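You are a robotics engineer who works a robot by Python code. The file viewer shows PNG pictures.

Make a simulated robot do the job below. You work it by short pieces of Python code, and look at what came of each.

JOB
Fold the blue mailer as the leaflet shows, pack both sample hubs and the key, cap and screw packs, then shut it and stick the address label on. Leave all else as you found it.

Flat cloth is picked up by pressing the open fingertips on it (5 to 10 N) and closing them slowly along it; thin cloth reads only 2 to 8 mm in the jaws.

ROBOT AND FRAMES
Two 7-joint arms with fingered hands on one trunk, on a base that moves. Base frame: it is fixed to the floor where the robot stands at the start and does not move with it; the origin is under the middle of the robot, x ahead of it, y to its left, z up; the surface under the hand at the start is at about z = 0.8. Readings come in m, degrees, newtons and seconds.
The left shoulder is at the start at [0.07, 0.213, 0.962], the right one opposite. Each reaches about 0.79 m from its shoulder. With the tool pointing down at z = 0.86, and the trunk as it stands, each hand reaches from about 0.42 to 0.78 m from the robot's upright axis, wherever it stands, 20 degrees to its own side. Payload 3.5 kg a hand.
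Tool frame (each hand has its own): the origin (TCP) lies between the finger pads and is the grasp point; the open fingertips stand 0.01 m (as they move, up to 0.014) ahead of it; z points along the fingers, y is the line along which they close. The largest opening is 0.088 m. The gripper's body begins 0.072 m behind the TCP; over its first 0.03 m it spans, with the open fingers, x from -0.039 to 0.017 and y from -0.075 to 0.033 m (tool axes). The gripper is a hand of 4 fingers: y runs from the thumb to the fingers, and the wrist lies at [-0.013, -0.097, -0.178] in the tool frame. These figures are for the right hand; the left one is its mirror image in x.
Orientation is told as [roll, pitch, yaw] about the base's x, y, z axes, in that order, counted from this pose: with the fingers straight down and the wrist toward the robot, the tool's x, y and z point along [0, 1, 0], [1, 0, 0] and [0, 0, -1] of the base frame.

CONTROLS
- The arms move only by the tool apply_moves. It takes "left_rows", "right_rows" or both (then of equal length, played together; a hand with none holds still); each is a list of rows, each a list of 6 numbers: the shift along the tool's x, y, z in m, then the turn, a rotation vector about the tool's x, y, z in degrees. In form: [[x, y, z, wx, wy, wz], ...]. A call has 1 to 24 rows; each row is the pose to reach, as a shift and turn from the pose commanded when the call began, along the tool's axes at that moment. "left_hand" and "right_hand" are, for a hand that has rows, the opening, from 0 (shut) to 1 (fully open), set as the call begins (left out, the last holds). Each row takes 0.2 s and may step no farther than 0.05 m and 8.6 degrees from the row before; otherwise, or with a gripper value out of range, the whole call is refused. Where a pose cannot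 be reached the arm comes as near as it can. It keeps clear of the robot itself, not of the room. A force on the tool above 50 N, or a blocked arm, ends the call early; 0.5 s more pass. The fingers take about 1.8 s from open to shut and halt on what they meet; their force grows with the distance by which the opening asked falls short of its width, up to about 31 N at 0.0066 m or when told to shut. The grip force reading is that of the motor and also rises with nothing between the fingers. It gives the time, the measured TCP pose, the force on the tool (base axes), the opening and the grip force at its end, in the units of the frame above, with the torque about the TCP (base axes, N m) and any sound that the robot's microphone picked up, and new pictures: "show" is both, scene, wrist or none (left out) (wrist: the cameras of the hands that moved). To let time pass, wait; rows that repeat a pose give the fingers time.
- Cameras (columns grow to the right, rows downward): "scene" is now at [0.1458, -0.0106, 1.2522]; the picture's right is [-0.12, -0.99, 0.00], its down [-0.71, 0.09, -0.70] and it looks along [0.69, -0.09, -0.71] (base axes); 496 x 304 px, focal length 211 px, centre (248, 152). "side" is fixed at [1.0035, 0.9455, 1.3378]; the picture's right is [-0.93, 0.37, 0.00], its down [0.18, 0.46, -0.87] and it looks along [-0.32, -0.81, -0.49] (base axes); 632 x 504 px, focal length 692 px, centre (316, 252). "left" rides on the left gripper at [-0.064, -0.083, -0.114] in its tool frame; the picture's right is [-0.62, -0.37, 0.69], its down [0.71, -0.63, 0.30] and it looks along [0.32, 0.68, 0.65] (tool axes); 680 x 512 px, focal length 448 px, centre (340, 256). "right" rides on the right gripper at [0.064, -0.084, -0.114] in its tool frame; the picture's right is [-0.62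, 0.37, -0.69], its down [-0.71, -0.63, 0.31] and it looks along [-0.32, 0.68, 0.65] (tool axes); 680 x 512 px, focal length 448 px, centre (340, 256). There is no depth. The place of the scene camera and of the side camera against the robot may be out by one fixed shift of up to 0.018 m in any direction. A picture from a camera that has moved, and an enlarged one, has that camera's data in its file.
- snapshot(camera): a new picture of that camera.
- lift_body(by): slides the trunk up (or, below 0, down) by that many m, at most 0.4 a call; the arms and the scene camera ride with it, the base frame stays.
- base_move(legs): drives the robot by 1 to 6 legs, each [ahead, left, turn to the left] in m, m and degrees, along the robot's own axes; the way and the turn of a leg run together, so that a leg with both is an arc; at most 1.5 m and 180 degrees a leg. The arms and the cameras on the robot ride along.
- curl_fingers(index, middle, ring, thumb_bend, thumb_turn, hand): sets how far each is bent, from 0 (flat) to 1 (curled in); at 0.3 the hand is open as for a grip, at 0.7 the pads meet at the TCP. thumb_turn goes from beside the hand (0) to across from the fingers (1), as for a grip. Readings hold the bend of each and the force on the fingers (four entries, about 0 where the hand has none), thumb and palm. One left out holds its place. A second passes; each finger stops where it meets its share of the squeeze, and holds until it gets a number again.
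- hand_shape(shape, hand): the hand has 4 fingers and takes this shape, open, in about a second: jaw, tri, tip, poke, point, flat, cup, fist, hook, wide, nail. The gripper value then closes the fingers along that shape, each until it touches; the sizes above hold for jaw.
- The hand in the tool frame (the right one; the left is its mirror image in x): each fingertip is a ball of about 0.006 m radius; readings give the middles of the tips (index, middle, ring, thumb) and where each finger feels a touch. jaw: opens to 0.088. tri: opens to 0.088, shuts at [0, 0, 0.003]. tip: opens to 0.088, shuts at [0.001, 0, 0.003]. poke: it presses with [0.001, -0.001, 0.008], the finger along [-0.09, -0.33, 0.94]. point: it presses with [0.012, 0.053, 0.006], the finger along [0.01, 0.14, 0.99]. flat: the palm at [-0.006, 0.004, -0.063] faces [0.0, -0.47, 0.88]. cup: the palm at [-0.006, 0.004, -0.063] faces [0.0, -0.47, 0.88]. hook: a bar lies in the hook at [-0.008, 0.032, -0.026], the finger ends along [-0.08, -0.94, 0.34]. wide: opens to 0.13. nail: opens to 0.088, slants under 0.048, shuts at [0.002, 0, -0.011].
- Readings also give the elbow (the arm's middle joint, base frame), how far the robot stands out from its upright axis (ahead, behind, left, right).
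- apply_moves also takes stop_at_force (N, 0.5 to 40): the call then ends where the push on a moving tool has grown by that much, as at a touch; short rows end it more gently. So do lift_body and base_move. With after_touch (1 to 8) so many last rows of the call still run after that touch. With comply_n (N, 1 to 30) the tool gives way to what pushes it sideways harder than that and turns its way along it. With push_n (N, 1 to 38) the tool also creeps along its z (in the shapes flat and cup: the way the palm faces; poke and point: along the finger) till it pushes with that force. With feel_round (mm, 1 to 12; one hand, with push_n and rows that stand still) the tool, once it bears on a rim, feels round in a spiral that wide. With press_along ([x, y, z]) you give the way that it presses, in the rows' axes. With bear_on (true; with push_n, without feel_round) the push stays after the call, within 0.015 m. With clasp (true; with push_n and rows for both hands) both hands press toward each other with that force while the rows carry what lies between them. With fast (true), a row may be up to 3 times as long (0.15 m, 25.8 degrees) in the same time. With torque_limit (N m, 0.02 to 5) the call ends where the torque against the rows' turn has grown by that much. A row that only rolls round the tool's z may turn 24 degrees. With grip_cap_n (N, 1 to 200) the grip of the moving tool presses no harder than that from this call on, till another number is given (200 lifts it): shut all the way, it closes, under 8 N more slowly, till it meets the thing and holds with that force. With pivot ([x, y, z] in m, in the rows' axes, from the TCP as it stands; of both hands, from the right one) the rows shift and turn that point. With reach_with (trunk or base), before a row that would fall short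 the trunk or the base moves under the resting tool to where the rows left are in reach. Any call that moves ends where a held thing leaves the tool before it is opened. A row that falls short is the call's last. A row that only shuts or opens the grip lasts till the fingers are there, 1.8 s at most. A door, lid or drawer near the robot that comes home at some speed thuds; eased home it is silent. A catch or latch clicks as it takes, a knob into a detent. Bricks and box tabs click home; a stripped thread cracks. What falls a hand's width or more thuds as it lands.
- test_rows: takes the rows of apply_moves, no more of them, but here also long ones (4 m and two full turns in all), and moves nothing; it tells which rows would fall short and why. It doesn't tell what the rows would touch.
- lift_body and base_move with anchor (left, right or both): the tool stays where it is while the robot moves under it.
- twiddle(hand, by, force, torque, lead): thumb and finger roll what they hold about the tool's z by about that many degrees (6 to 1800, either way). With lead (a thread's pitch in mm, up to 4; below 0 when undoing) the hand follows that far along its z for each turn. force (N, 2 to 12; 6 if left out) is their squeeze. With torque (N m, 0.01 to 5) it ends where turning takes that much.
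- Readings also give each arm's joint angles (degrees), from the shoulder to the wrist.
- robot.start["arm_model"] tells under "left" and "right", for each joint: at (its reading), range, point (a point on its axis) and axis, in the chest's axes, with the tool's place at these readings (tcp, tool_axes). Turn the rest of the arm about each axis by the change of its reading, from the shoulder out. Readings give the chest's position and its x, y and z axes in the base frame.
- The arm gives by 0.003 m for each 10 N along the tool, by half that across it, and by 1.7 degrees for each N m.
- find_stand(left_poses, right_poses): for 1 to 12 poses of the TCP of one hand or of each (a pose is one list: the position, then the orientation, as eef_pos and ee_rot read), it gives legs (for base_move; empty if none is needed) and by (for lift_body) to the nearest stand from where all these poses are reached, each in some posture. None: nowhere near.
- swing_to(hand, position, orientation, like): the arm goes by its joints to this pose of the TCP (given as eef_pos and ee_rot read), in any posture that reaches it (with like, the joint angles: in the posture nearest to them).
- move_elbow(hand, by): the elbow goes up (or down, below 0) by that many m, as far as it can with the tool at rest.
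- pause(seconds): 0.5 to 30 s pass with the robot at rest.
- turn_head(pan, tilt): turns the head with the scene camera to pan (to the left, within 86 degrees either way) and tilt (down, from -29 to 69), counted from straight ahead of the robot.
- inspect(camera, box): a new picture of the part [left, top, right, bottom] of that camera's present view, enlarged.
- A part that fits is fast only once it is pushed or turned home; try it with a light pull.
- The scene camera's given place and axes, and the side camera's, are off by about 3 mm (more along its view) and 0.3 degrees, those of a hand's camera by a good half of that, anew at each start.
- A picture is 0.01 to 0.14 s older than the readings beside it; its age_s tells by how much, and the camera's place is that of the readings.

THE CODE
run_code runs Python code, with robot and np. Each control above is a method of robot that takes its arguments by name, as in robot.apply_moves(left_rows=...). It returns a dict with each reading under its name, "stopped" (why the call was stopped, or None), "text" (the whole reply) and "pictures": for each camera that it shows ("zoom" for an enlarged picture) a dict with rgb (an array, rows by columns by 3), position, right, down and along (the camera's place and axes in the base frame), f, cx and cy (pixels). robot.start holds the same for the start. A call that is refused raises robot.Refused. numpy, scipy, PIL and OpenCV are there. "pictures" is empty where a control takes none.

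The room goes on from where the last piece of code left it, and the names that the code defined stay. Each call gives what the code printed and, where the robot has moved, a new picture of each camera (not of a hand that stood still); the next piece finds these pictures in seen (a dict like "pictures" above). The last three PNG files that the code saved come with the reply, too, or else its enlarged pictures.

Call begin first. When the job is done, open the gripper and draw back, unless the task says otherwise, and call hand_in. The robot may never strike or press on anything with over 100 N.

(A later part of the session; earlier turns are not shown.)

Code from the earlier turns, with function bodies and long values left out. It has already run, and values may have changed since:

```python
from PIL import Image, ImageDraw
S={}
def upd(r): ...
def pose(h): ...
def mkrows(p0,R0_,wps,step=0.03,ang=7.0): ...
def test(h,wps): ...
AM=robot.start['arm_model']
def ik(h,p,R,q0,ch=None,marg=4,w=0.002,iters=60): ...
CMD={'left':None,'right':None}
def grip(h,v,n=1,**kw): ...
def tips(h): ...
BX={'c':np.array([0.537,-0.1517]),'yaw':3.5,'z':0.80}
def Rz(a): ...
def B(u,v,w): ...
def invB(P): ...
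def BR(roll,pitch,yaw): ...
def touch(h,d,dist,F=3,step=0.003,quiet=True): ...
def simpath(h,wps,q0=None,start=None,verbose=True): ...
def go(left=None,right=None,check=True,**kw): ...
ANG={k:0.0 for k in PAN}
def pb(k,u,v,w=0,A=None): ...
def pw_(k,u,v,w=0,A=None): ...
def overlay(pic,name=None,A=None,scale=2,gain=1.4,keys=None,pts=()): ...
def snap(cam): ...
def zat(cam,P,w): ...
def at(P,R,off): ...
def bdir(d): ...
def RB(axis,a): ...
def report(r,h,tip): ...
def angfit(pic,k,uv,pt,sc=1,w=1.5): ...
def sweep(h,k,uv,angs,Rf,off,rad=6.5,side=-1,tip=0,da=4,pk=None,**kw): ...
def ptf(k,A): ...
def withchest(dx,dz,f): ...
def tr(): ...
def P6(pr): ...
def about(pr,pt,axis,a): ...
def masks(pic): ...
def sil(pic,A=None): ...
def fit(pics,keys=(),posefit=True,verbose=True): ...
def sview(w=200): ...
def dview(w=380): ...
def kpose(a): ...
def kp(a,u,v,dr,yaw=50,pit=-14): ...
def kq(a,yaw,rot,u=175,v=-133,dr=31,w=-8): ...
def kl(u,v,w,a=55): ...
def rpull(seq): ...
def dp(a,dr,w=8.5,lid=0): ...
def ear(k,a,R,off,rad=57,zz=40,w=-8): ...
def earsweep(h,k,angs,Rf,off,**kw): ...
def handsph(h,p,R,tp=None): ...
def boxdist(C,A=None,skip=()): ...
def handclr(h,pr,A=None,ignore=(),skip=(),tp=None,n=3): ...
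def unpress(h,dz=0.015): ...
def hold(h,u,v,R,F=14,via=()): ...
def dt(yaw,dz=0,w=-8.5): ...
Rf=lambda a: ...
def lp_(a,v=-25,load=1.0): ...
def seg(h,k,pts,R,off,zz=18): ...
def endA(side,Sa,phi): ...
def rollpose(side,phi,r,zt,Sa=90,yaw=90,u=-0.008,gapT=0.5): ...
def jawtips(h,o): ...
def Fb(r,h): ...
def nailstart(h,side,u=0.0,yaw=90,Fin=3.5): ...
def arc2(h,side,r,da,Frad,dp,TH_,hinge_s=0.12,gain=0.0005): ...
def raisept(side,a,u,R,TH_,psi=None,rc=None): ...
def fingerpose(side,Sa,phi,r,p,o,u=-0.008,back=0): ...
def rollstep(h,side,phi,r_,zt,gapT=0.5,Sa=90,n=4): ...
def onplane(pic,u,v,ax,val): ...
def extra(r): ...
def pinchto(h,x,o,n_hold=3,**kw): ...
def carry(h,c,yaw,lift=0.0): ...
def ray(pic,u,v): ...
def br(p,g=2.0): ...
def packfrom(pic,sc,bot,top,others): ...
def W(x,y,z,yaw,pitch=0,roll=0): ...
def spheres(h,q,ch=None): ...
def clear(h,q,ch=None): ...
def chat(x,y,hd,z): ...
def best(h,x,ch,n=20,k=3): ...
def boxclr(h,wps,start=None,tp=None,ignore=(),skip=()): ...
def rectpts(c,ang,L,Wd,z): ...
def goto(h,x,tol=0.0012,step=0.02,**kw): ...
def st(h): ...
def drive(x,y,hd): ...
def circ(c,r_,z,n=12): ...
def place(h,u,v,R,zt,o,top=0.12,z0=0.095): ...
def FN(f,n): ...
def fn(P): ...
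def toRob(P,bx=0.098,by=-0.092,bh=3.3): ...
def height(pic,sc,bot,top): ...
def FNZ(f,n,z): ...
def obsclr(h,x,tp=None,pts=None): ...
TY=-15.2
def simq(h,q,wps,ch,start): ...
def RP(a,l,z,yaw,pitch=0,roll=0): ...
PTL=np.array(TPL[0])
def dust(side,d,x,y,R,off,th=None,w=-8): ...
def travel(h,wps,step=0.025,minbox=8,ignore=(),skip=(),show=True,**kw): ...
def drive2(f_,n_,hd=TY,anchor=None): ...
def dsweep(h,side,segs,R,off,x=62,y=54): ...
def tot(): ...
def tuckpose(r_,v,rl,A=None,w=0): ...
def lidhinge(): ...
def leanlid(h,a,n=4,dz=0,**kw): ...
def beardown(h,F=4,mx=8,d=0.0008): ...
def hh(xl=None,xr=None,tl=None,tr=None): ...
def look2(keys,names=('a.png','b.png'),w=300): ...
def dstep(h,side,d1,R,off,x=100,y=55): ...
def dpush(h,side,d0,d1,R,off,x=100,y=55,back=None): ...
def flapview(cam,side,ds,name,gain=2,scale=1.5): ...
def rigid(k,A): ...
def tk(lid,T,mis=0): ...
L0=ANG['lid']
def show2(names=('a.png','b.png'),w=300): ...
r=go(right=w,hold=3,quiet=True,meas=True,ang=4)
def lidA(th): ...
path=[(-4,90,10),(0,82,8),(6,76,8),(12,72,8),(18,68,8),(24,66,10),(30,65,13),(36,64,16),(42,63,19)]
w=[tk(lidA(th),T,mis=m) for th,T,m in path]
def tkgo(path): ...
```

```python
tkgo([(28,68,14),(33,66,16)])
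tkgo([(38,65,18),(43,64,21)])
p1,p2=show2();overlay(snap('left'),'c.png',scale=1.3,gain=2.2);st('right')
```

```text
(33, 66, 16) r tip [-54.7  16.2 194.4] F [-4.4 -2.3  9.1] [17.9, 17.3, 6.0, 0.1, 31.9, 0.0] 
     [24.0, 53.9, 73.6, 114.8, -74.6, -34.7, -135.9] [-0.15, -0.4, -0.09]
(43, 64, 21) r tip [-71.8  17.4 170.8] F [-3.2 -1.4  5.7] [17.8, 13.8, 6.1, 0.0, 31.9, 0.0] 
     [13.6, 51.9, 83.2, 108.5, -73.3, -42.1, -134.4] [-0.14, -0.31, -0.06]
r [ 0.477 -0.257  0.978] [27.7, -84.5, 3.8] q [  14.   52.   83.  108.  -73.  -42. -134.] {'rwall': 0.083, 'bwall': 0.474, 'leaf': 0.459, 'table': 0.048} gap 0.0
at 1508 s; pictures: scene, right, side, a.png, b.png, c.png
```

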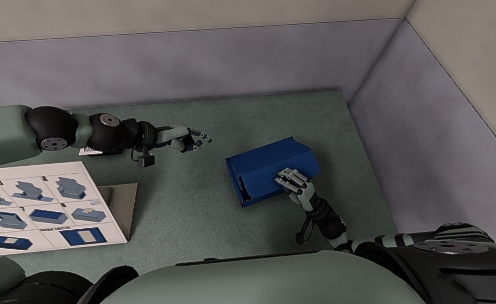

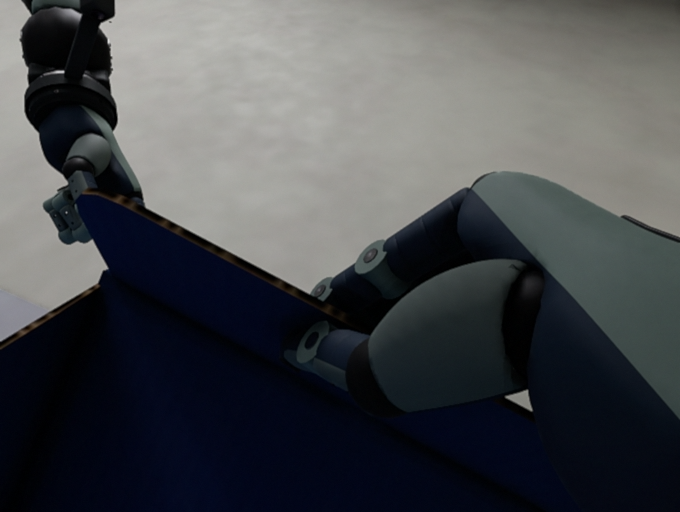

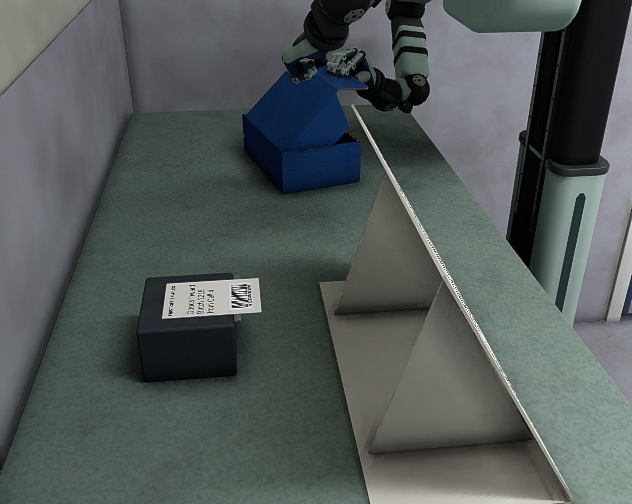

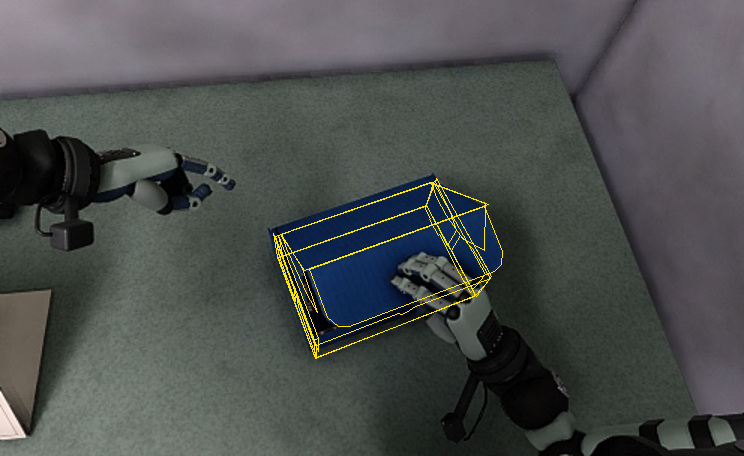

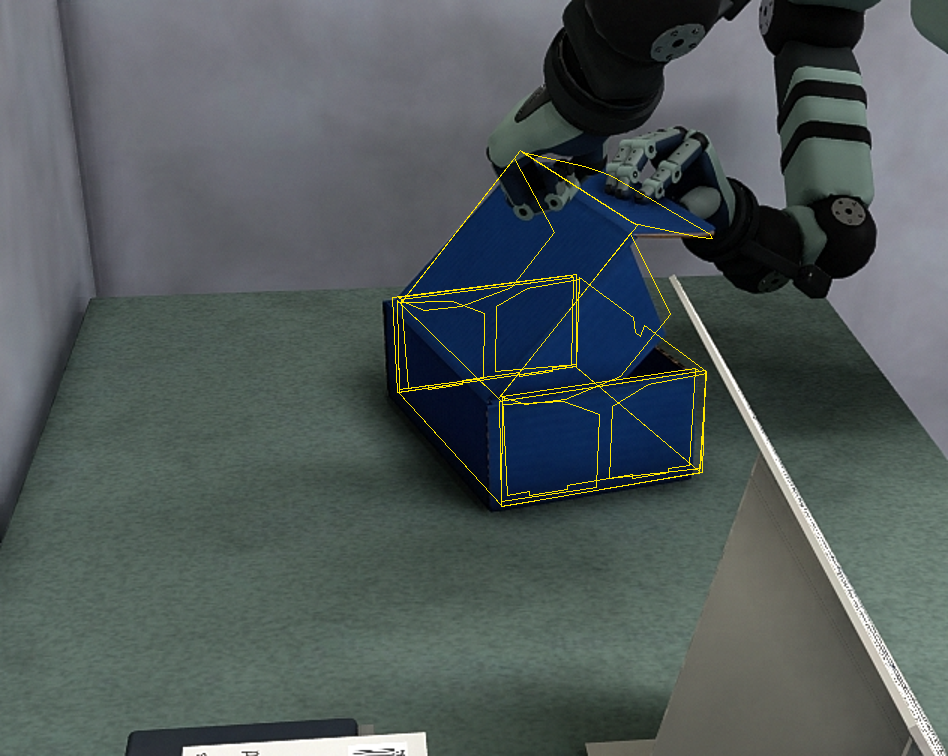

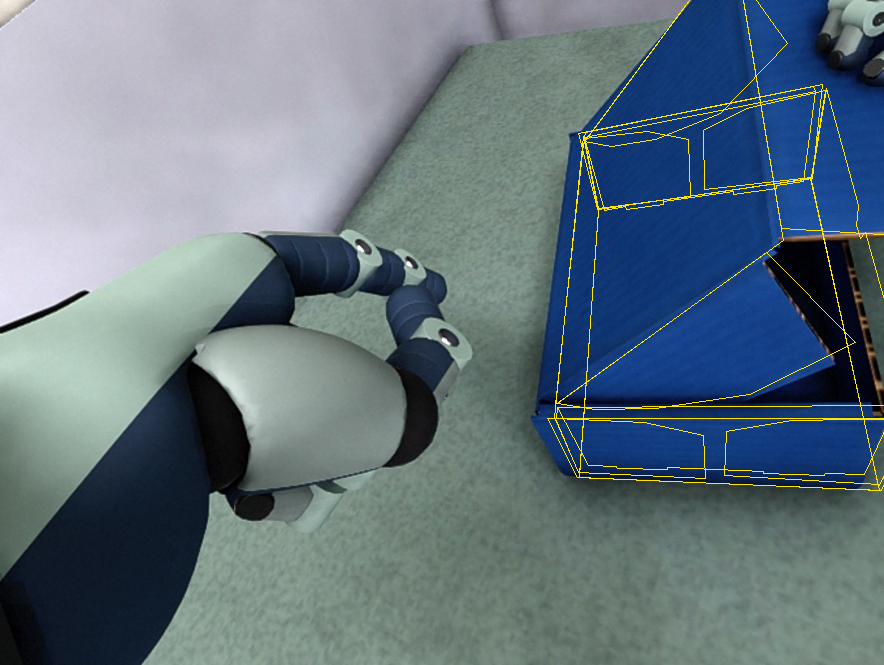

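```python
BX['c']=BX['c']+bdir([0.008,0.002,0])[:2];ANG['lid']=lidA(46);ANG['T']=60
p3=snap('left');fit([p1,p2],['K','lid','T'])
overlay(p3,'a.png',scale=1.3,gain=2.2)
def lidpt(x,v,w,R,off,th=None): return at(pw_('lid',153.4+x,v,w,None if th is None else {'lid':lidA(th)}),R,off)
RLl=BR(-25,0,-55)
x1=lidpt(122,85,-25,RLl,PTL);x2=lidpt(122,85,-8,RLl,PTL)
simpath('left',[x1,x2]);print(boxclr('left',[x1]),handclr('left',x2),hh(xl=x2))
travel('left',[(x1[0]+bdir([0.02,0.03,0.03]),RLl),x1],minbox=5)
nrm=(x2[0]-x1[0]);nrm/=np.linalg.norm(nrm)
r=touch('left',nrm,0.025,F=1.2,step=0.002);report(r,'left',0);print(np.round(pb('lid',153.4+122,85,-7.5)*1000,1))
show2(('b.png','c.png'));
```

```text
fit c [ 0.5583 -0.2684] yaw 0.13 {'K': 93.1, 'lid': 43.7, 'T': 51.4} cost 1577
left sim err 0.000 jointmargin 7 {'rwall': 0.587, 'bwall': 0.357, 'leaf': 0.129, 'table': 0.2} [111.  41.  42. 137.  11.  22. -46.]
(14, 'lid', 'th') [(0, 'lid', 't0'), (7, 'DL', 'th'), (8, 'T', 'th')] (86, 't0', 't0')
l [ 0.534 -0.135  0.979] [-25.1, -0.1, -55.0] q [114.  42.  41. 136.  10.  17. -48.] {'rwall': 0.589, 'bwall': 0.391, 'leaf': 0.141, 'table': 0.213} gap 0.0804
l tip [-16.3  84.6 166.3] F [ 1.2 -1.1 -0.2] [0.7, 0.0, 0.0, 0.1, 0.0, 0.0] stopped in row 13 (left hand): the force on the tool changed by as much as was asked; the commanded pose now lies on the row's line, as far along as the tool got
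[ -9.9  85.  169.4]
at 1514 s; pictures: scene, left, side, a.png, b.png, c.png
```

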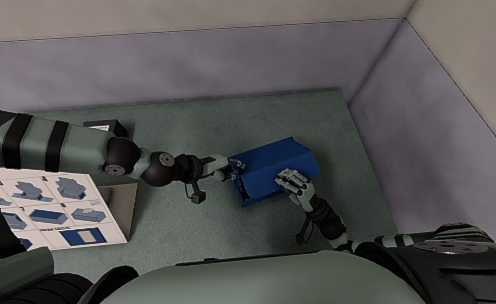

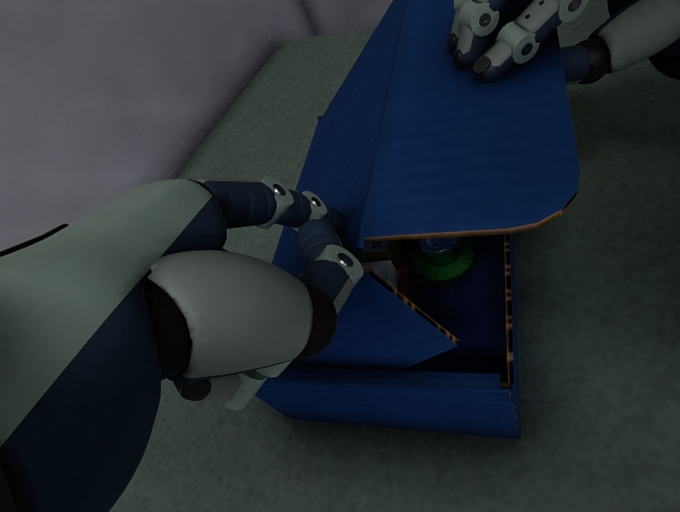

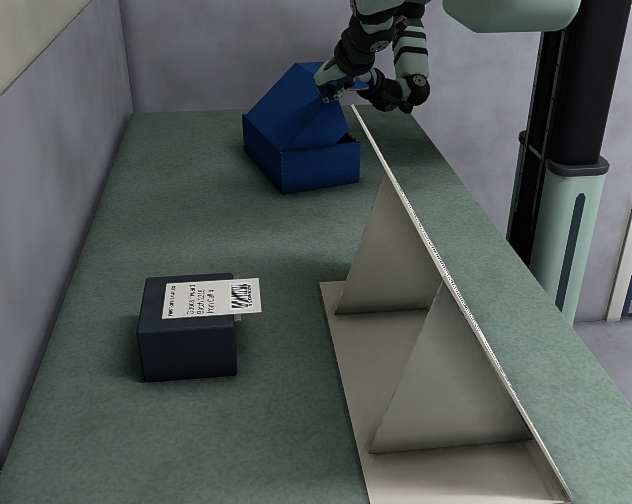

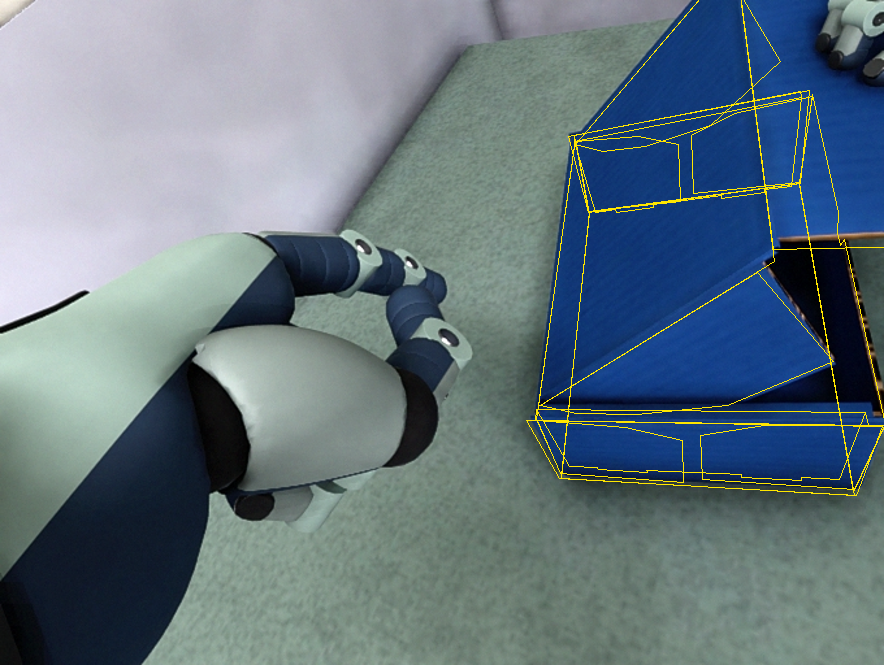

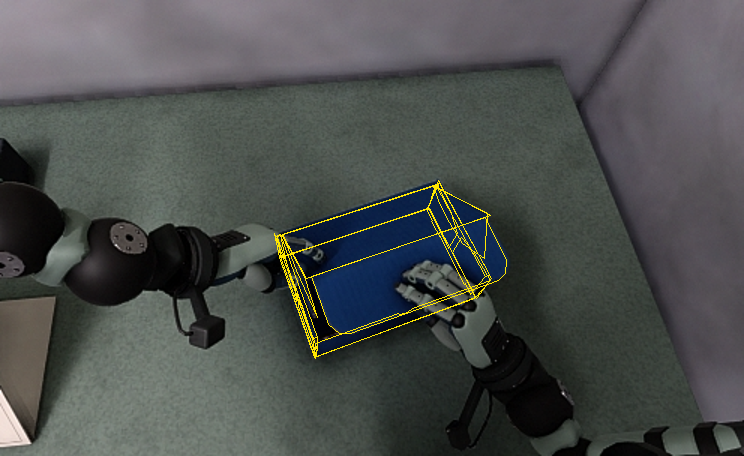

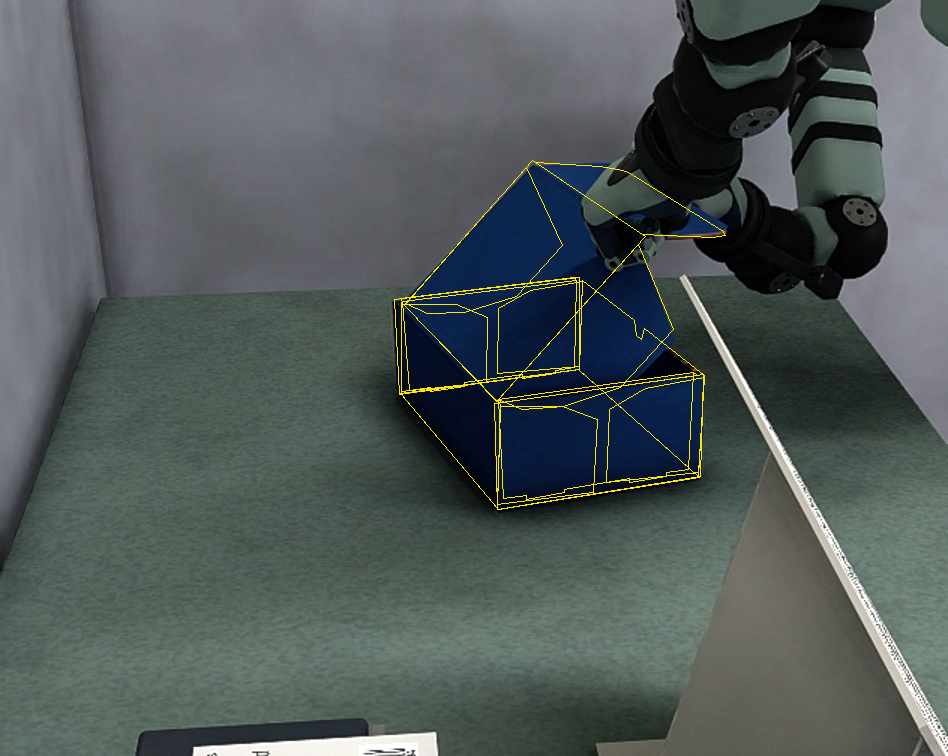

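```python
r=grip('right',0.55,n=8);print(np.round(Fb(r,'left'),1),S['left_finger forces'],S['right_finger forces'])
r=drive2(0.12,-0.03,-15.2,'left')
CMD['left']=CMD['right']=None
st('left');st('right');print(np.round(invB(tips('left'))[0]*1000,1),S['left_contact_force'],S['robot x, y, heading'])
ANG['lid']=lidA(48);ANG['T']=58
look2(['K','lid','T']);
```

```text
[0.6 0.3 1. ] [1.3, 0.0, 0.1, 0.0, 0.0, 0.0] [0.1, 0.0, 0.0, 0.0, 0.0, 0.0]
[0.1107, -0.0613, -15.2] [0.1133, -0.0613, 1.2438] [] None
l [ 0.521 -0.136  0.963] [-25.1, -0.1, -54.9] q [110.  37.  42. 119.   8.   5. -49.] {'rwall': 0.585, 'bwall': 0.404, 'leaf': 0.151, 'table': 0.198} gap 0.0
r [ 0.389 -0.234  0.977] [28.3, -84.3, 3.2] q [  14.   52.   83.  109.  -73.  -42. -134.] {'rwall': 0.081, 'bwall': 0.566, 'leaf': 0.471, 'table': 0.066} gap 0.0476
[-14.4  84.8 166.1] [0.1, 0.8, 1.2] [0.1107, -0.0613, -15.2]
fit c [ 0.5592 -0.2677] yaw 0.12 {'K': 93.1, 'lid': 44.1, 'T': 60.9} cost 1271
at 1520 s; pictures: scene, right, left, side, a.png, b.png
```

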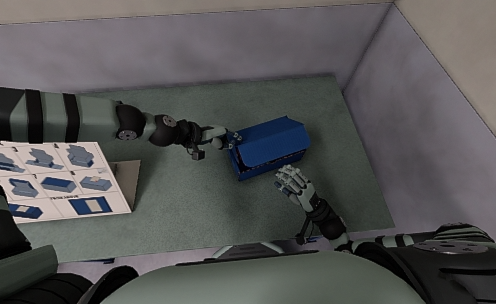

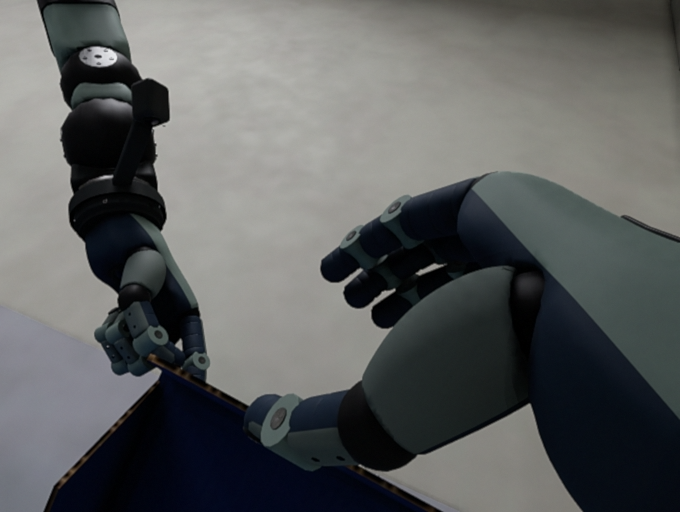

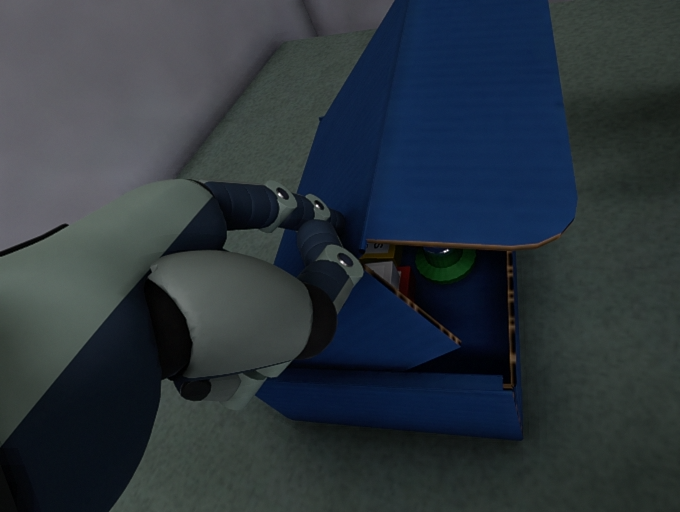

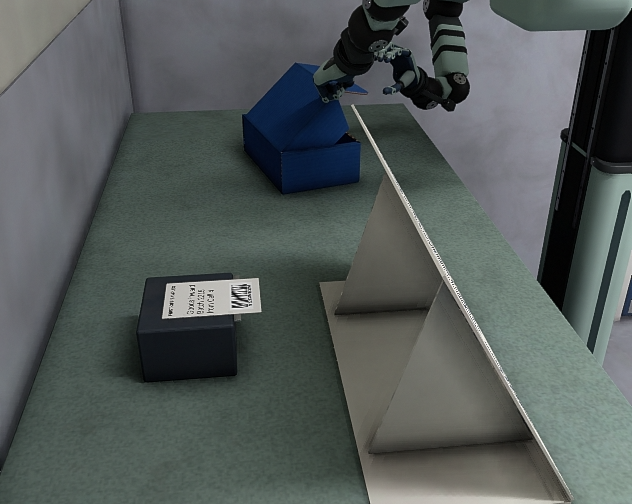

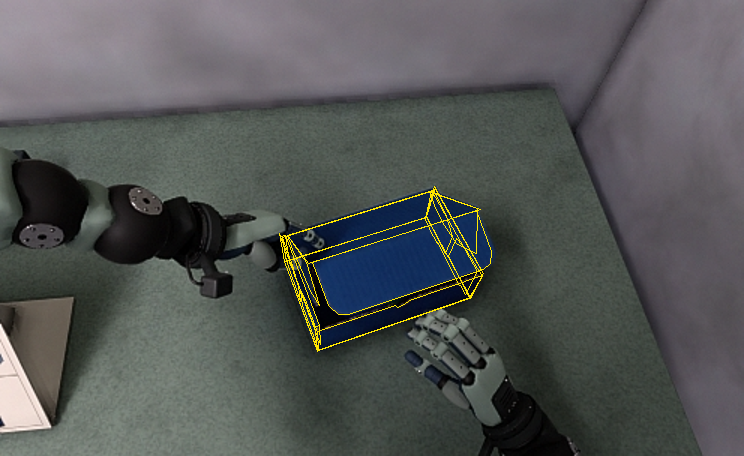

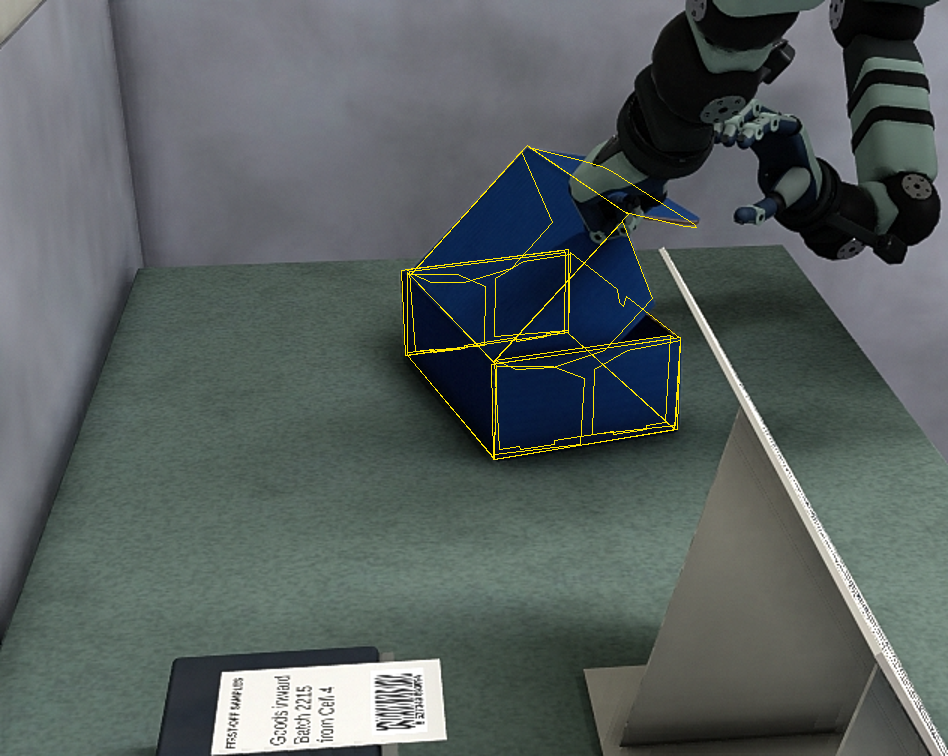

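```python
ANG['T']=58
print(S['right_fingertips'])
def lt(th,T,rt,v=0.0,gapT=0,gapL=0,tp=None,h='right'):
    """hand pose: middle fingertip on lid top, thumb on tuck outer face at rt"""
    tp=np.array(S[h+'_fingertips'] if tp is None else tp,float);A={'lid':lidA(th),'T':T}
    d=tp[1]-tp[3];D=np.hypot(d[1],d[2]);Tb=pb('T',302.4+rt,v,-8-gapT,A)
    xs=np.arange(60,160,0.1);P=np.array([pb('lid',153.4+60,v,-7.5-gapL,A),pb('lid',153.4+160,v,-7.5-gapL,A)])
    F_=P[0]+(P[1]-P[0])*((xs-60)/100)[:,None];i=np.argmin(abs(np.linalg.norm(F_-Tb,axis=1)-D));e=F_[i]-Tb
    el=np.degrees(np.arctan2(e[2],e[0]))+np.degrees(np.arctan2(d[2],d[1]))
    R=BR(0,-el,0);return at(B(*Tb),R,tp[3]),xs[i],-el
for th,T,rt,g in [(47,58,38,6),(52,58,38,4),(58,60,40,0),(58,75,42,0),(58,90,42,0),(58,106,42,0),(64,106,42,0),(70,106,42,0)]:
    x,xf,pt=lt(th,T,rt,gapT=g)
    print(th,T,'xf %.0f pitch %.0f'%(xf,pt),np.round(invB(x[0])*1000),handclr('right',x,{'lid':lidA(th),'T':T},ignore=('t0','t1','t2','t3'),n=3),hh(xr=x))
w=[(B(-0.15,0.0,0.24),BR(20,-50,0)),(B(-0.09,0,0.25),BR(0,-10,0))]+[lt(th,T,rt,gapT=g)[0] for th,T,rt,g in [(47,58,38,6),(58,60,40,0),(58,106,42,0),(70,106,42,0)]]
simpath('right',w);print(test('right',w))
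```

```text
[[0.0055, 0.03, 0.003], [-0.0088, 0.0304, 0.0033], [-0.0232, 0.03, -0.0004], [-0.0002, -0.0307, 0.0021]]
47 58 xf 131 pitch 9 [-46.   2. 183.] [(17, 'T', 'th'), (18, 'lid', 'f0'), (89, 'DR', 'f2')] (64, 't0', 't0')
52 58 xf 130 pitch 3 [-54.   2. 171.] [(15, 'T', 'th'), (18, 'lid', 'f0'), (89, 'DR', 'f2')] (64, 't0', 't0')
58 60 xf 130 pitch -9 [-63.   2. 155.] [(10, 'T', 'th'), (16, 'lid', 'f0'), (72, 'F', 'th')] (65, 't0', 'f0')
58 75 xf 130 pitch -20 [-62.   2. 149.] [(11, 'T', 'th'), (14, 'lid', 'f0'), (59, 'F', 'th')] (66, 't0', 'f0')
58 90 xf 125 pitch -26 [-57.   2. 143.] [(11, 'T', 'th'), (12, 'lid', 'f0'), (48, 'F', 'th')] (65, 't0', 'f0')
58 106 xf 114 pitch -27 [-48.   2. 136.] [(11, 'T', 'th'), (12, 'lid', 'f0'), (39, 'F', 'th')] (63, 't0', 'f0')
64 106 xf 114 pitch -33 [-53.   2. 124.] [(11, 'T', 'th'), (12, 'lid', 'f0'), (23, 'F', 'th')] (65, 't0', 'f0')
70 106 xf 114 pitch -39 [-57.   2. 110.] [(10, 'F', 'th'), (11, 'T', 'th'), (12, 'lid', 'f0')] (70, 't0', 'f0')
right sim err 0.061 jointmargin 1 {'rwall': 0.02, 'bwall': 0.386, 'leaf': 0.406, 'table': 0.1} [100. -21.  -2. 126.  -8. 103.  -3.]
right hand would fall short: row 1, 2, 3, 4 (row 1: joint 4 at its end (1 is at the shoulder); short by 0.013 m and 6.0 degrees; another posture of the arm reaches the last pose; with reach_with the robot looks for a place from which the rows are in reach)
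right fingertips at the last pose, as now bent (base frame): [[0.526, -0.259, 0.921], [0.526, -0.273, 0.921], [0.525, -0.287, 0.923], [0.477, -0.265, 0.884]]
at 1520 s; pictures: scene, side
```

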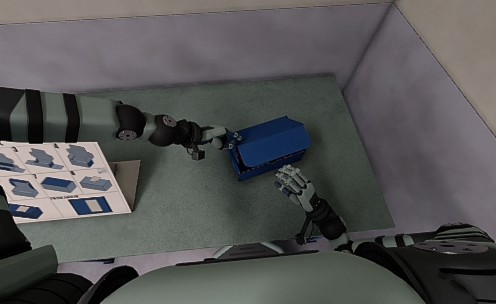

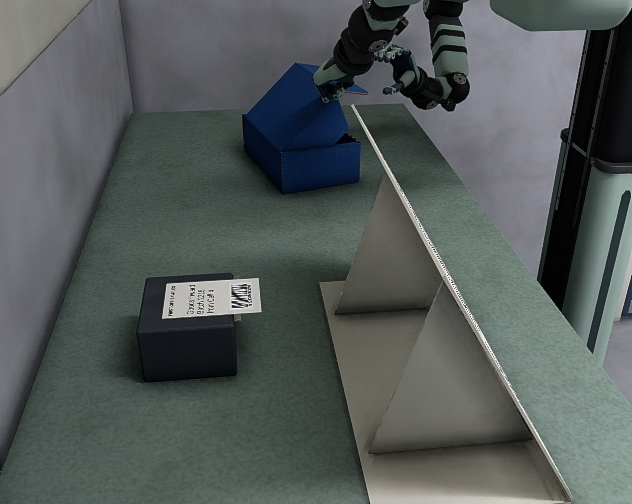

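```python
fin=[lt(th,T,rt,v=-10,gapT=g)[0] for th,T,rt,g in [(47,58,38,6),(58,60,40,0),(58,106,42,0),(70,106,42,0)]]
pre=[(B(-0.15,-0.01,0.235),BR(28,-80,3)),(B(-0.07,-0.02,0.26),BR(28,-65,3)),(B(0.0,-0.03,0.27),BR(28,-40,0)),(B(0.02,-0.03,0.27),BR(20,-10,0)),(B(-0.02,-0.02,0.24),BR(5,5,0))]
for k in range(1,len(pre)+1): simpath('right',pre[:k])
simpath('right',pre+fin[:1]);simpath('right',pre+fin);print(test('right',pre+fin));print(boxclr('right',pre),[hh(xr=x)[0] for x in pre+fin])
for x in fin: print([(round(a,3),round(m),np.round(q)) for a,m,cl,q in best('right',x,None,n=10,k=2)])
```

```text
right sim err 0.000 jointmargin 14 {'rwall': 0.036, 'bwall': 0.532, 'leaf': 0.482, 'table': 0.085} [  22.   66.   83.  123.  -66.  -35. -134.]
right sim err 0.000 jointmargin 14 {'rwall': 0.027, 'bwall': 0.451, 'leaf': 0.482, 'table': 0.085} [  37.   70.   90.  128.  -47.  -10. -123.]
right sim err 0.000 jointmargin 14 {'rwall': 0.024, 'bwall': 0.375, 'leaf': 0.473, 'table': 0.085} [ 58.  70.  98. 127. -10.  17. -91.]
right sim err 0.000 jointmargin 14 {'rwall': 0.024, 'bwall': 0.33, 'leaf': 0.464, 'table': 0.085} [ 84.  55. 102. 117.  49.  18. -50.]
right sim err 0.000 jointmargin 9 {'rwall': 0.024, 'bwall': 0.33, 'leaf': 0.437, 'table': 0.085} [ 93.  42.  97. 117.  75.  18. -34.]
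right sim err 0.000 jointmargin 6 {'rwall': 0.024, 'bwall': 0.33, 'leaf': 0.414, 'table': 0.085} [ 89.  37.  91. 119.  78.  25. -29.]
right sim err 0.000 jointmargin 6 {'rwall': 0.024, 'bwall': 0.33, 'leaf': 0.414, 'table': 0.085} [  46.   45.   61.  122.  -77.   36. -153.]
every row is in reach
right fingertips at the last pose, as now bent (base frame): [[0.526, -0.269, 0.921], [0.526, -0.283, 0.921], [0.525, -0.297, 0.923], [0.477, -0.275, 0.884]]
(41, 'T', 'th') [159, 127, 125, 132, 105, 74, 75, 73, 79]
[(0.116, 23, array([108.,  34.,  66., 121.,  59.,  19., -24.])), (0.085, 17, array([100.,  36.,  76., 120.,  67.,  21., -27.]))]
[(0.053, 11, array([ 90.,  45.,  73., 133.,  53.,  53., -35.])), (0.052, 10, array([100.,  41.,  60., 134.,  45.,  52., -32.]))]
[(0.069, 14, array([  69.,   47.,   52.,  130.,  -60.,   57., -134.])), (0.056, 11, array([105.,  -9.,  22., 129.,  73.,  84.,  53.]))]
[(0.058, 12, array([ 98.,  -7.,  12., 125.,  27., 103.,  12.])), (0.035, 7, array([ 87.,  12.,  33., 123.,  69., 108.,  26.]))]
at 1520 s; pictures: scene, side
```

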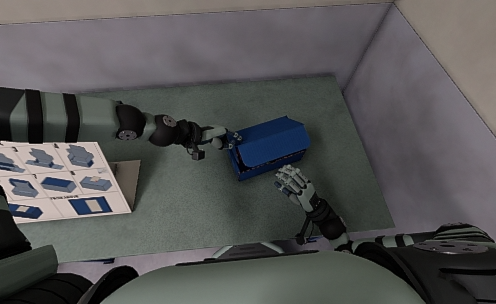

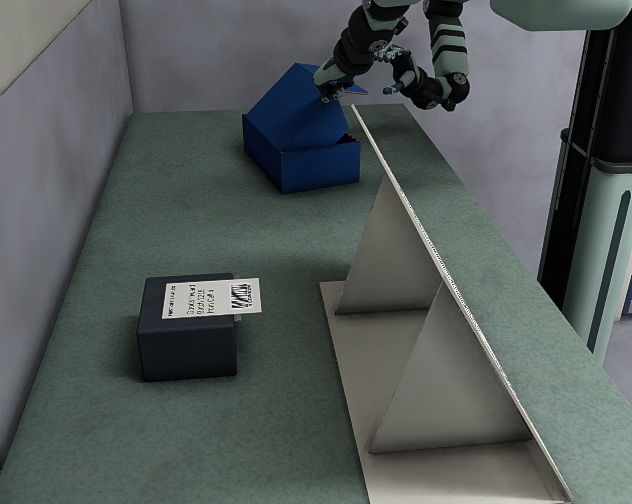

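```python
Rb=BR(-25,0,-55);xb=at(B(0.084,0.02,0.060),Rb,PTL)
def chain(h,wps,q,ch,start):
    p,R=start;worst={};me=0;rg=np.array(AM[h]['range']);mm=999;qs=[]
    for a,A in mkrows(p,R,wps,0.03,8):
        q,e,an=ik(h,a,A,q,ch,marg=1);me=max(me,e+an*0.002);mm=min(mm,np.min(np.minimum(q-rg[:,0],rg[:,1]-q)));qs.append(q)
        for k,v in clear(h,q,ch).items(): worst[k]=min(worst.get(k,9),v)
    return round(me,3),round(mm),{k:round(float(v),3) for k,v in worst.items() if k in('rwall','leaf','table')},np.round(qs[0]),np.round(q)
for f_,n_,z in [(0.12,0.03,1.245),(0.05,0.03,1.245),(0.0,0.03,1.245),(0.0,0.03,1.15),(0.05,0.03,1.15),(0.0,-0.03,1.15)]:
    ch=chat(*FN(f_,n_),TY,z);print(f_,n_,z)
    print('  L',chain('left',[pose('left'),xb],np.array(S['left_joint angles']),ch,pose('left')))
    for a,m,cl,q in best('right',fin[1],ch,n=10,k=1): print('  R',chain('right',fin[::-1][:0]+[fin[0]]+fin[1:],q,ch,fin[1]))
```

```text
0.12 0.03 1.245
  L (np.float64(0.0), 29, {'rwall': 0.55, 'leaf': 0.107, 'table': 0.09}, array([108.,  25.,  48., 115.,  11.,  10., -38.]), array([ 87.,   8.,  47.,  70.,   4.,  -8., -44.]))
  R (np.float64(0.0), 1, {'rwall': 0.093, 'leaf': 0.415, 'table': 0.125}, array([ 57.,  55., 120., 130.,  73.,  42., -51.]), array([  20.,   60.,   98.,  124.,  -51.,   25., -146.]))
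0.05 0.03 1.245
  L (np.float64(0.0), 21, {'rwall': 0.55, 'leaf': 0.134, 'table': 0.09}, array([105.,  22.,  48.,  98.,  10.,  -2., -40.]), array([ 79.,  -2.,  47.,  38.,   5., -27., -44.]))
  R (np.float64(0.0), 1, {'rwall': 0.215, 'leaf': 0.414, 'table': 0.125}, array([130.,  12.,   7., 117.,  -4.,  23., -27.]), array([  86.,   30.,   11.,  108.,  -83.,   48., -109.]))
0.0 0.03 1.245
  L (np.float64(0.032), 9, {'rwall': 0.554, 'leaf': 0.151, 'table': 0.107}, array([103.,  18.,  49.,  84.,  10., -11., -41.]), array([ 77.,  -6.,  42.,  24.,  -0., -34., -38.]))
  R (np.float64(0.0), 33, {'rwall': 0.145, 'leaf': 0.414, 'table': 0.125}, array([104.,  42.,  57., 103.,  35.,  21., -53.]), array([  75.,   46.,   45.,  102.,  -51.,   36., -107.]))
0.0 0.03 1.15
  L (np.float64(0.0), 11, {'rwall': 0.55, 'leaf': 0.146, 'table': 0.09}, array([115.,  20.,  52.,  89.,  16., -17., -35.]), array([ 82., -11.,  43.,  13.,   6., -48., -37.]))
  R (np.float64(0.0), 25, {'rwall': 0.121, 'leaf': 0.414, 'table': 0.125}, array([117.,  43.,  62., 106.,  47.,  12., -47.]), array([  88.,   56.,   50.,  117.,  -35.,   40., -105.]))
0.05 0.03 1.15
  L (np.float64(0.0), 28, {'rwall': 0.55, 'leaf': 0.124, 'table': 0.09}, array([118.,  24.,  52., 103.,  17.,  -9., -32.]), array([ 95.,   5.,  49.,  57.,   9., -24., -40.]))
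  R (np.float64(0.0), 3, {'rwall': 0.095, 'leaf': 0.414, 'table': 0.125}, array([ 93.,  52.,  98., 117.,  71.,  22., -47.]), array([  53.,   65.,   87.,  128.,  -33.,   40., -125.]))
0.0 -0.03 1.15
  L (np.float64(0.0), 26, {'rwall': 0.55, 'leaf': 0.151, 'table': 0.09}, array([117.,  28.,  48.,  92.,  15., -20., -40.]), array([ 89.,   3.,  47.,  34.,   7., -41., -44.]))
  R (np.float64(0.0), 26, {'rwall': 0.149, 'leaf': 0.415, 'table': 0.125}, array([128.,  25.,  44., 106.,  34.,   9., -30.]), array([106.,  28.,  22., 116., -49.,  57., -87.]))
at 1520 s; pictures: none, as the robot has not moved
```

```python
r=drive2(0.01,-0.025,-15.2,'left');print(np.round(invB(tips('left'))[0]*1000,1),S['left_contact_force'])
print(np.round(invB(pose('right')[0]),3))
pre=[(B(-0.17,0.0,0.20),BR(28,-75,3)),(B(-0.11,-0.01,0.26),BR(25,-50,3)),(B(-0.06,-0.02,0.30),BR(15,-20,0))]
for k in range(1,len(pre)+1): simpath('right',pre[:k])
print(boxclr('right',pre),[hh(xr=x)[0] for x in pre])
travel('right',pre)
r=upd(robot.lift_body(by=-0.06,anchor='both'));CMD['left']=CMD['right']=None;print(S['chest position'],extra(r));st('left');st('right')
print(np.round(invB(tips('left'))[0]*1000,1),S['left_contact_force'])
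look2(['K','lid']);overlay(snap('right'),'c.png',scale=1.3,gain=2)
```

```text
[0.0045, -0.0238, -15.3] [0.0051, -0.028, 1.2444] [] None
[-15.   83.5 167. ] [-0.2, -0.1, -0.2]
[-0.278  0.067  0.177]
right sim err 0.000 jointmargin 14 {'rwall': 0.063, 'bwall': 0.554, 'leaf': 0.496, 'table': 0.101} [  29.   58.   90.  106.  -59.  -27. -120.]
right sim err 0.000 jointmargin 14 {'rwall': 0.032, 'bwall': 0.489, 'leaf': 0.49, 'table': 0.101} [  50.   70.   96.  123.  -25.    7. -105.]
right sim err 0.000 jointmargin 14 {'rwall': 0.032, 'bwall': 0.423, 'leaf': 0.475, 'table': 0.101} [ 83.  57. 104. 117.  43.  24. -59.]
(53, 'T', 't3') [160, 143, 144]
r [ 0.5   -0.294  1.101] [16.0, -19.6, 0.9] q [ 84.  58. 104. 117.  44.  23. -56.] {'rwall': 0.063, 'bwall': 0.423, 'leaf': 0.481, 'table': 0.338} gap 0.0476
[0.0063, -0.0284, 1.1837] []
l [ 0.52  -0.137  0.964] [-25.1, -0.1, -55.0] q [114.  28.  46.  94.  10. -17. -43.] {'rwall': 0.583, 'bwall': 0.405, 'leaf': 0.168, 'table': 0.197} gap 0.0806
r [ 0.499 -0.292  1.1  ] [16.0, -19.6, 1.0] q [ 92.  56. 108. 116.  55.  18. -49.] {'rwall': 0.07, 'bwall': 0.424, 'leaf': 0.48, 'table': 0.337} gap 0.0476
[-17.   82.6 168.1] [-0.2, -0.1, 1.3]
fit c [ 0.5595 -0.267 ] yaw -0.34 {'K': 92.7, 'lid': 44.7} cost 1207
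at 1530 s; pictures: scene, right, left, side, a.png, b.png, c.png
```

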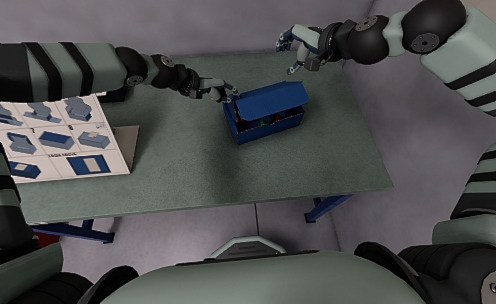

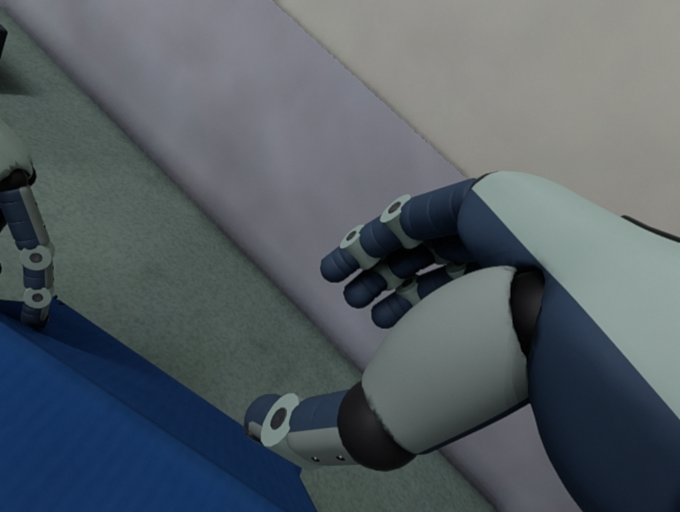

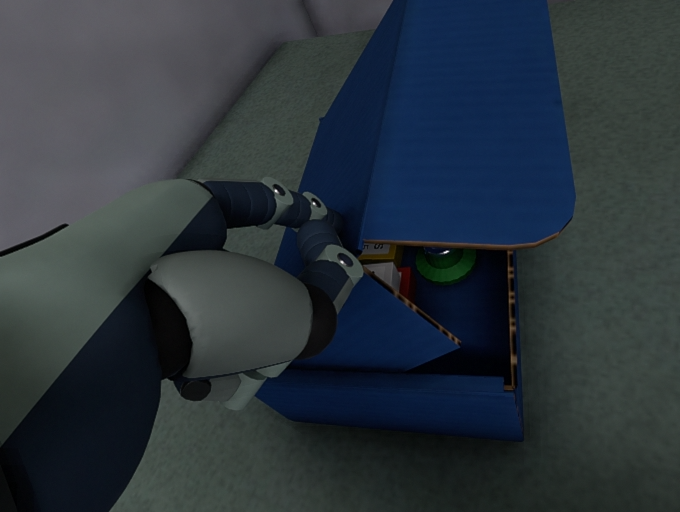

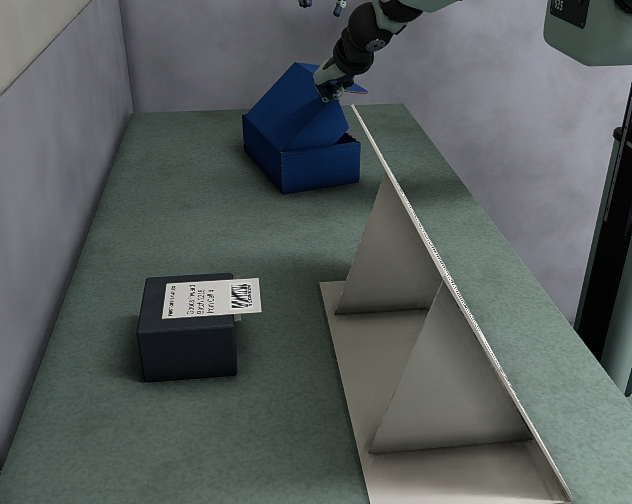

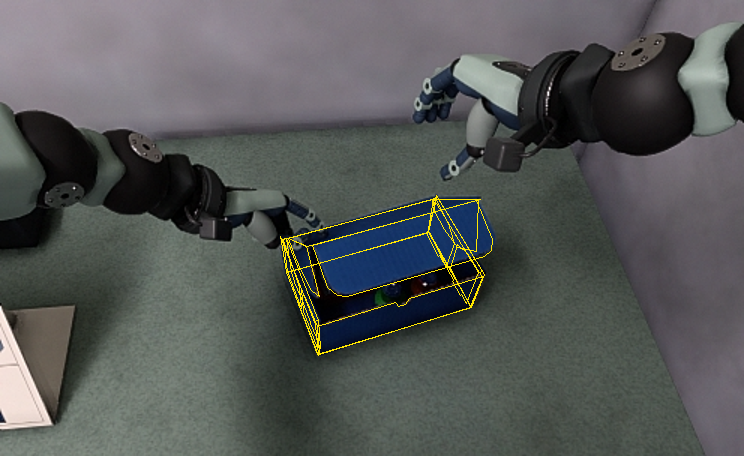

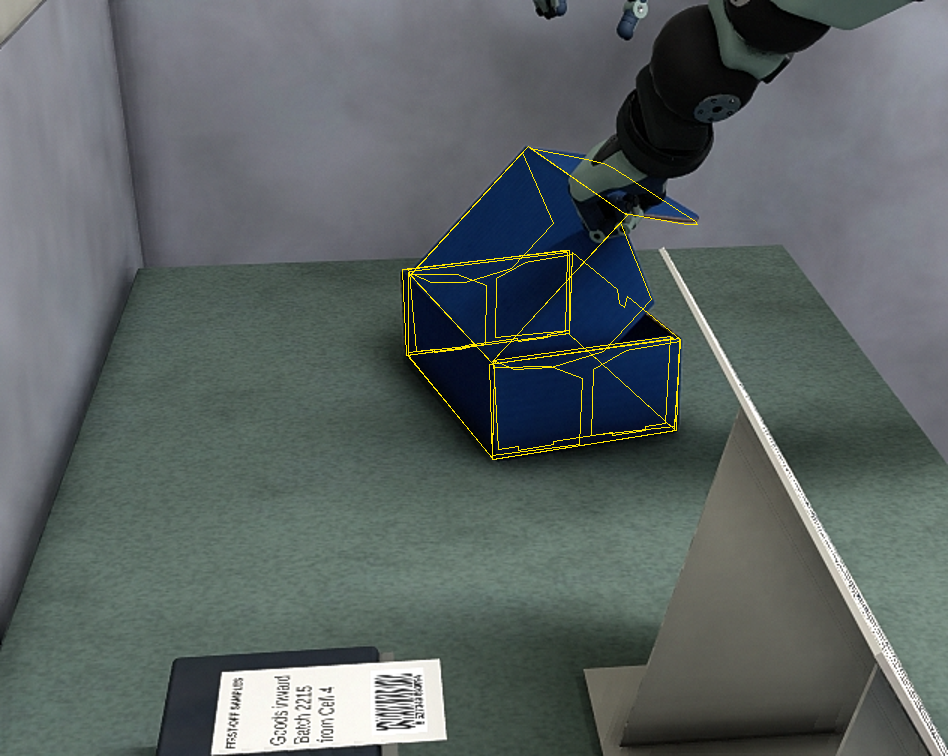

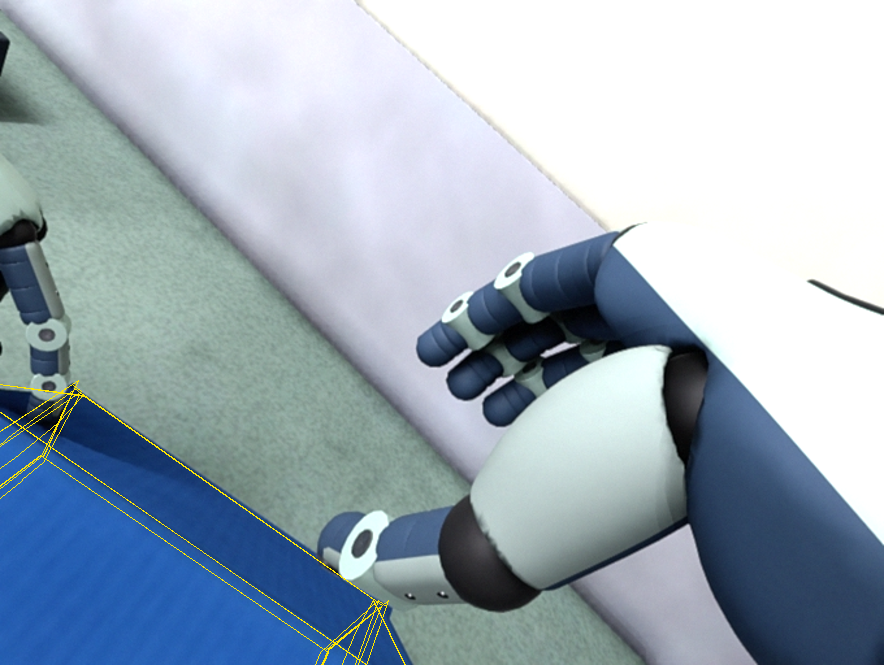

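```python
r=upd(robot.move_elbow(hand='right',by=0.12));CMD['right']=None;st('right')
r=upd(robot.turn_head(pan=-3,tilt=45))
def zsave(cam,P,w,name,g=2.2,size=1000):
    p=zat(cam,P,w);im=Image.fromarray(np.clip(p['rgb']*float(g),0,255).astype(np.uint8));im=im.resize((size,int(size*im.height/im.width)),Image.BICUBIC);im.save(name);return p
zsave('scene',B(-0.02,-0.02,0.09),110,'a.png',g=2.6)
fin=[lt(th,T,rt,v=-10,gapT=g)[0] for th,T,rt,g in [(47,58,38,6),(58,60,40,0),(58,106,42,0),(70,106,42,0)]]
simpath('right',fin[:1]);simpath('right',fin);print(test('right',fin))
```

```text
r [ 0.499 -0.292  1.1  ] [16.0, -19.6, 1.0] q [135.  50.  49. 118.  24.  11. -37.] {'rwall': 0.087, 'bwall': 0.424, 'leaf': 0.481, 'table': 0.339} gap 0.0476
right sim err 0.000 jointmargin 30 {'rwall': 0.107, 'bwall': 0.383, 'leaf': 0.412, 'table': 0.226} [124.  20.  46.  95.  40.  -6. -31.]
right sim err 0.000 jointmargin 22 {'rwall': 0.107, 'bwall': 0.383, 'leaf': 0.412, 'table': 0.125} [ 99.  25.  19. 113. -62.  58. -95.]
every row is in reach
right fingertips at the last pose, as now bent (base frame): [[0.527, -0.267, 0.927], [0.527, -0.281, 0.927], [0.525, -0.295, 0.93], [0.479, -0.272, 0.89]]
at 1533 s; pictures: scene, side, a.png
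```

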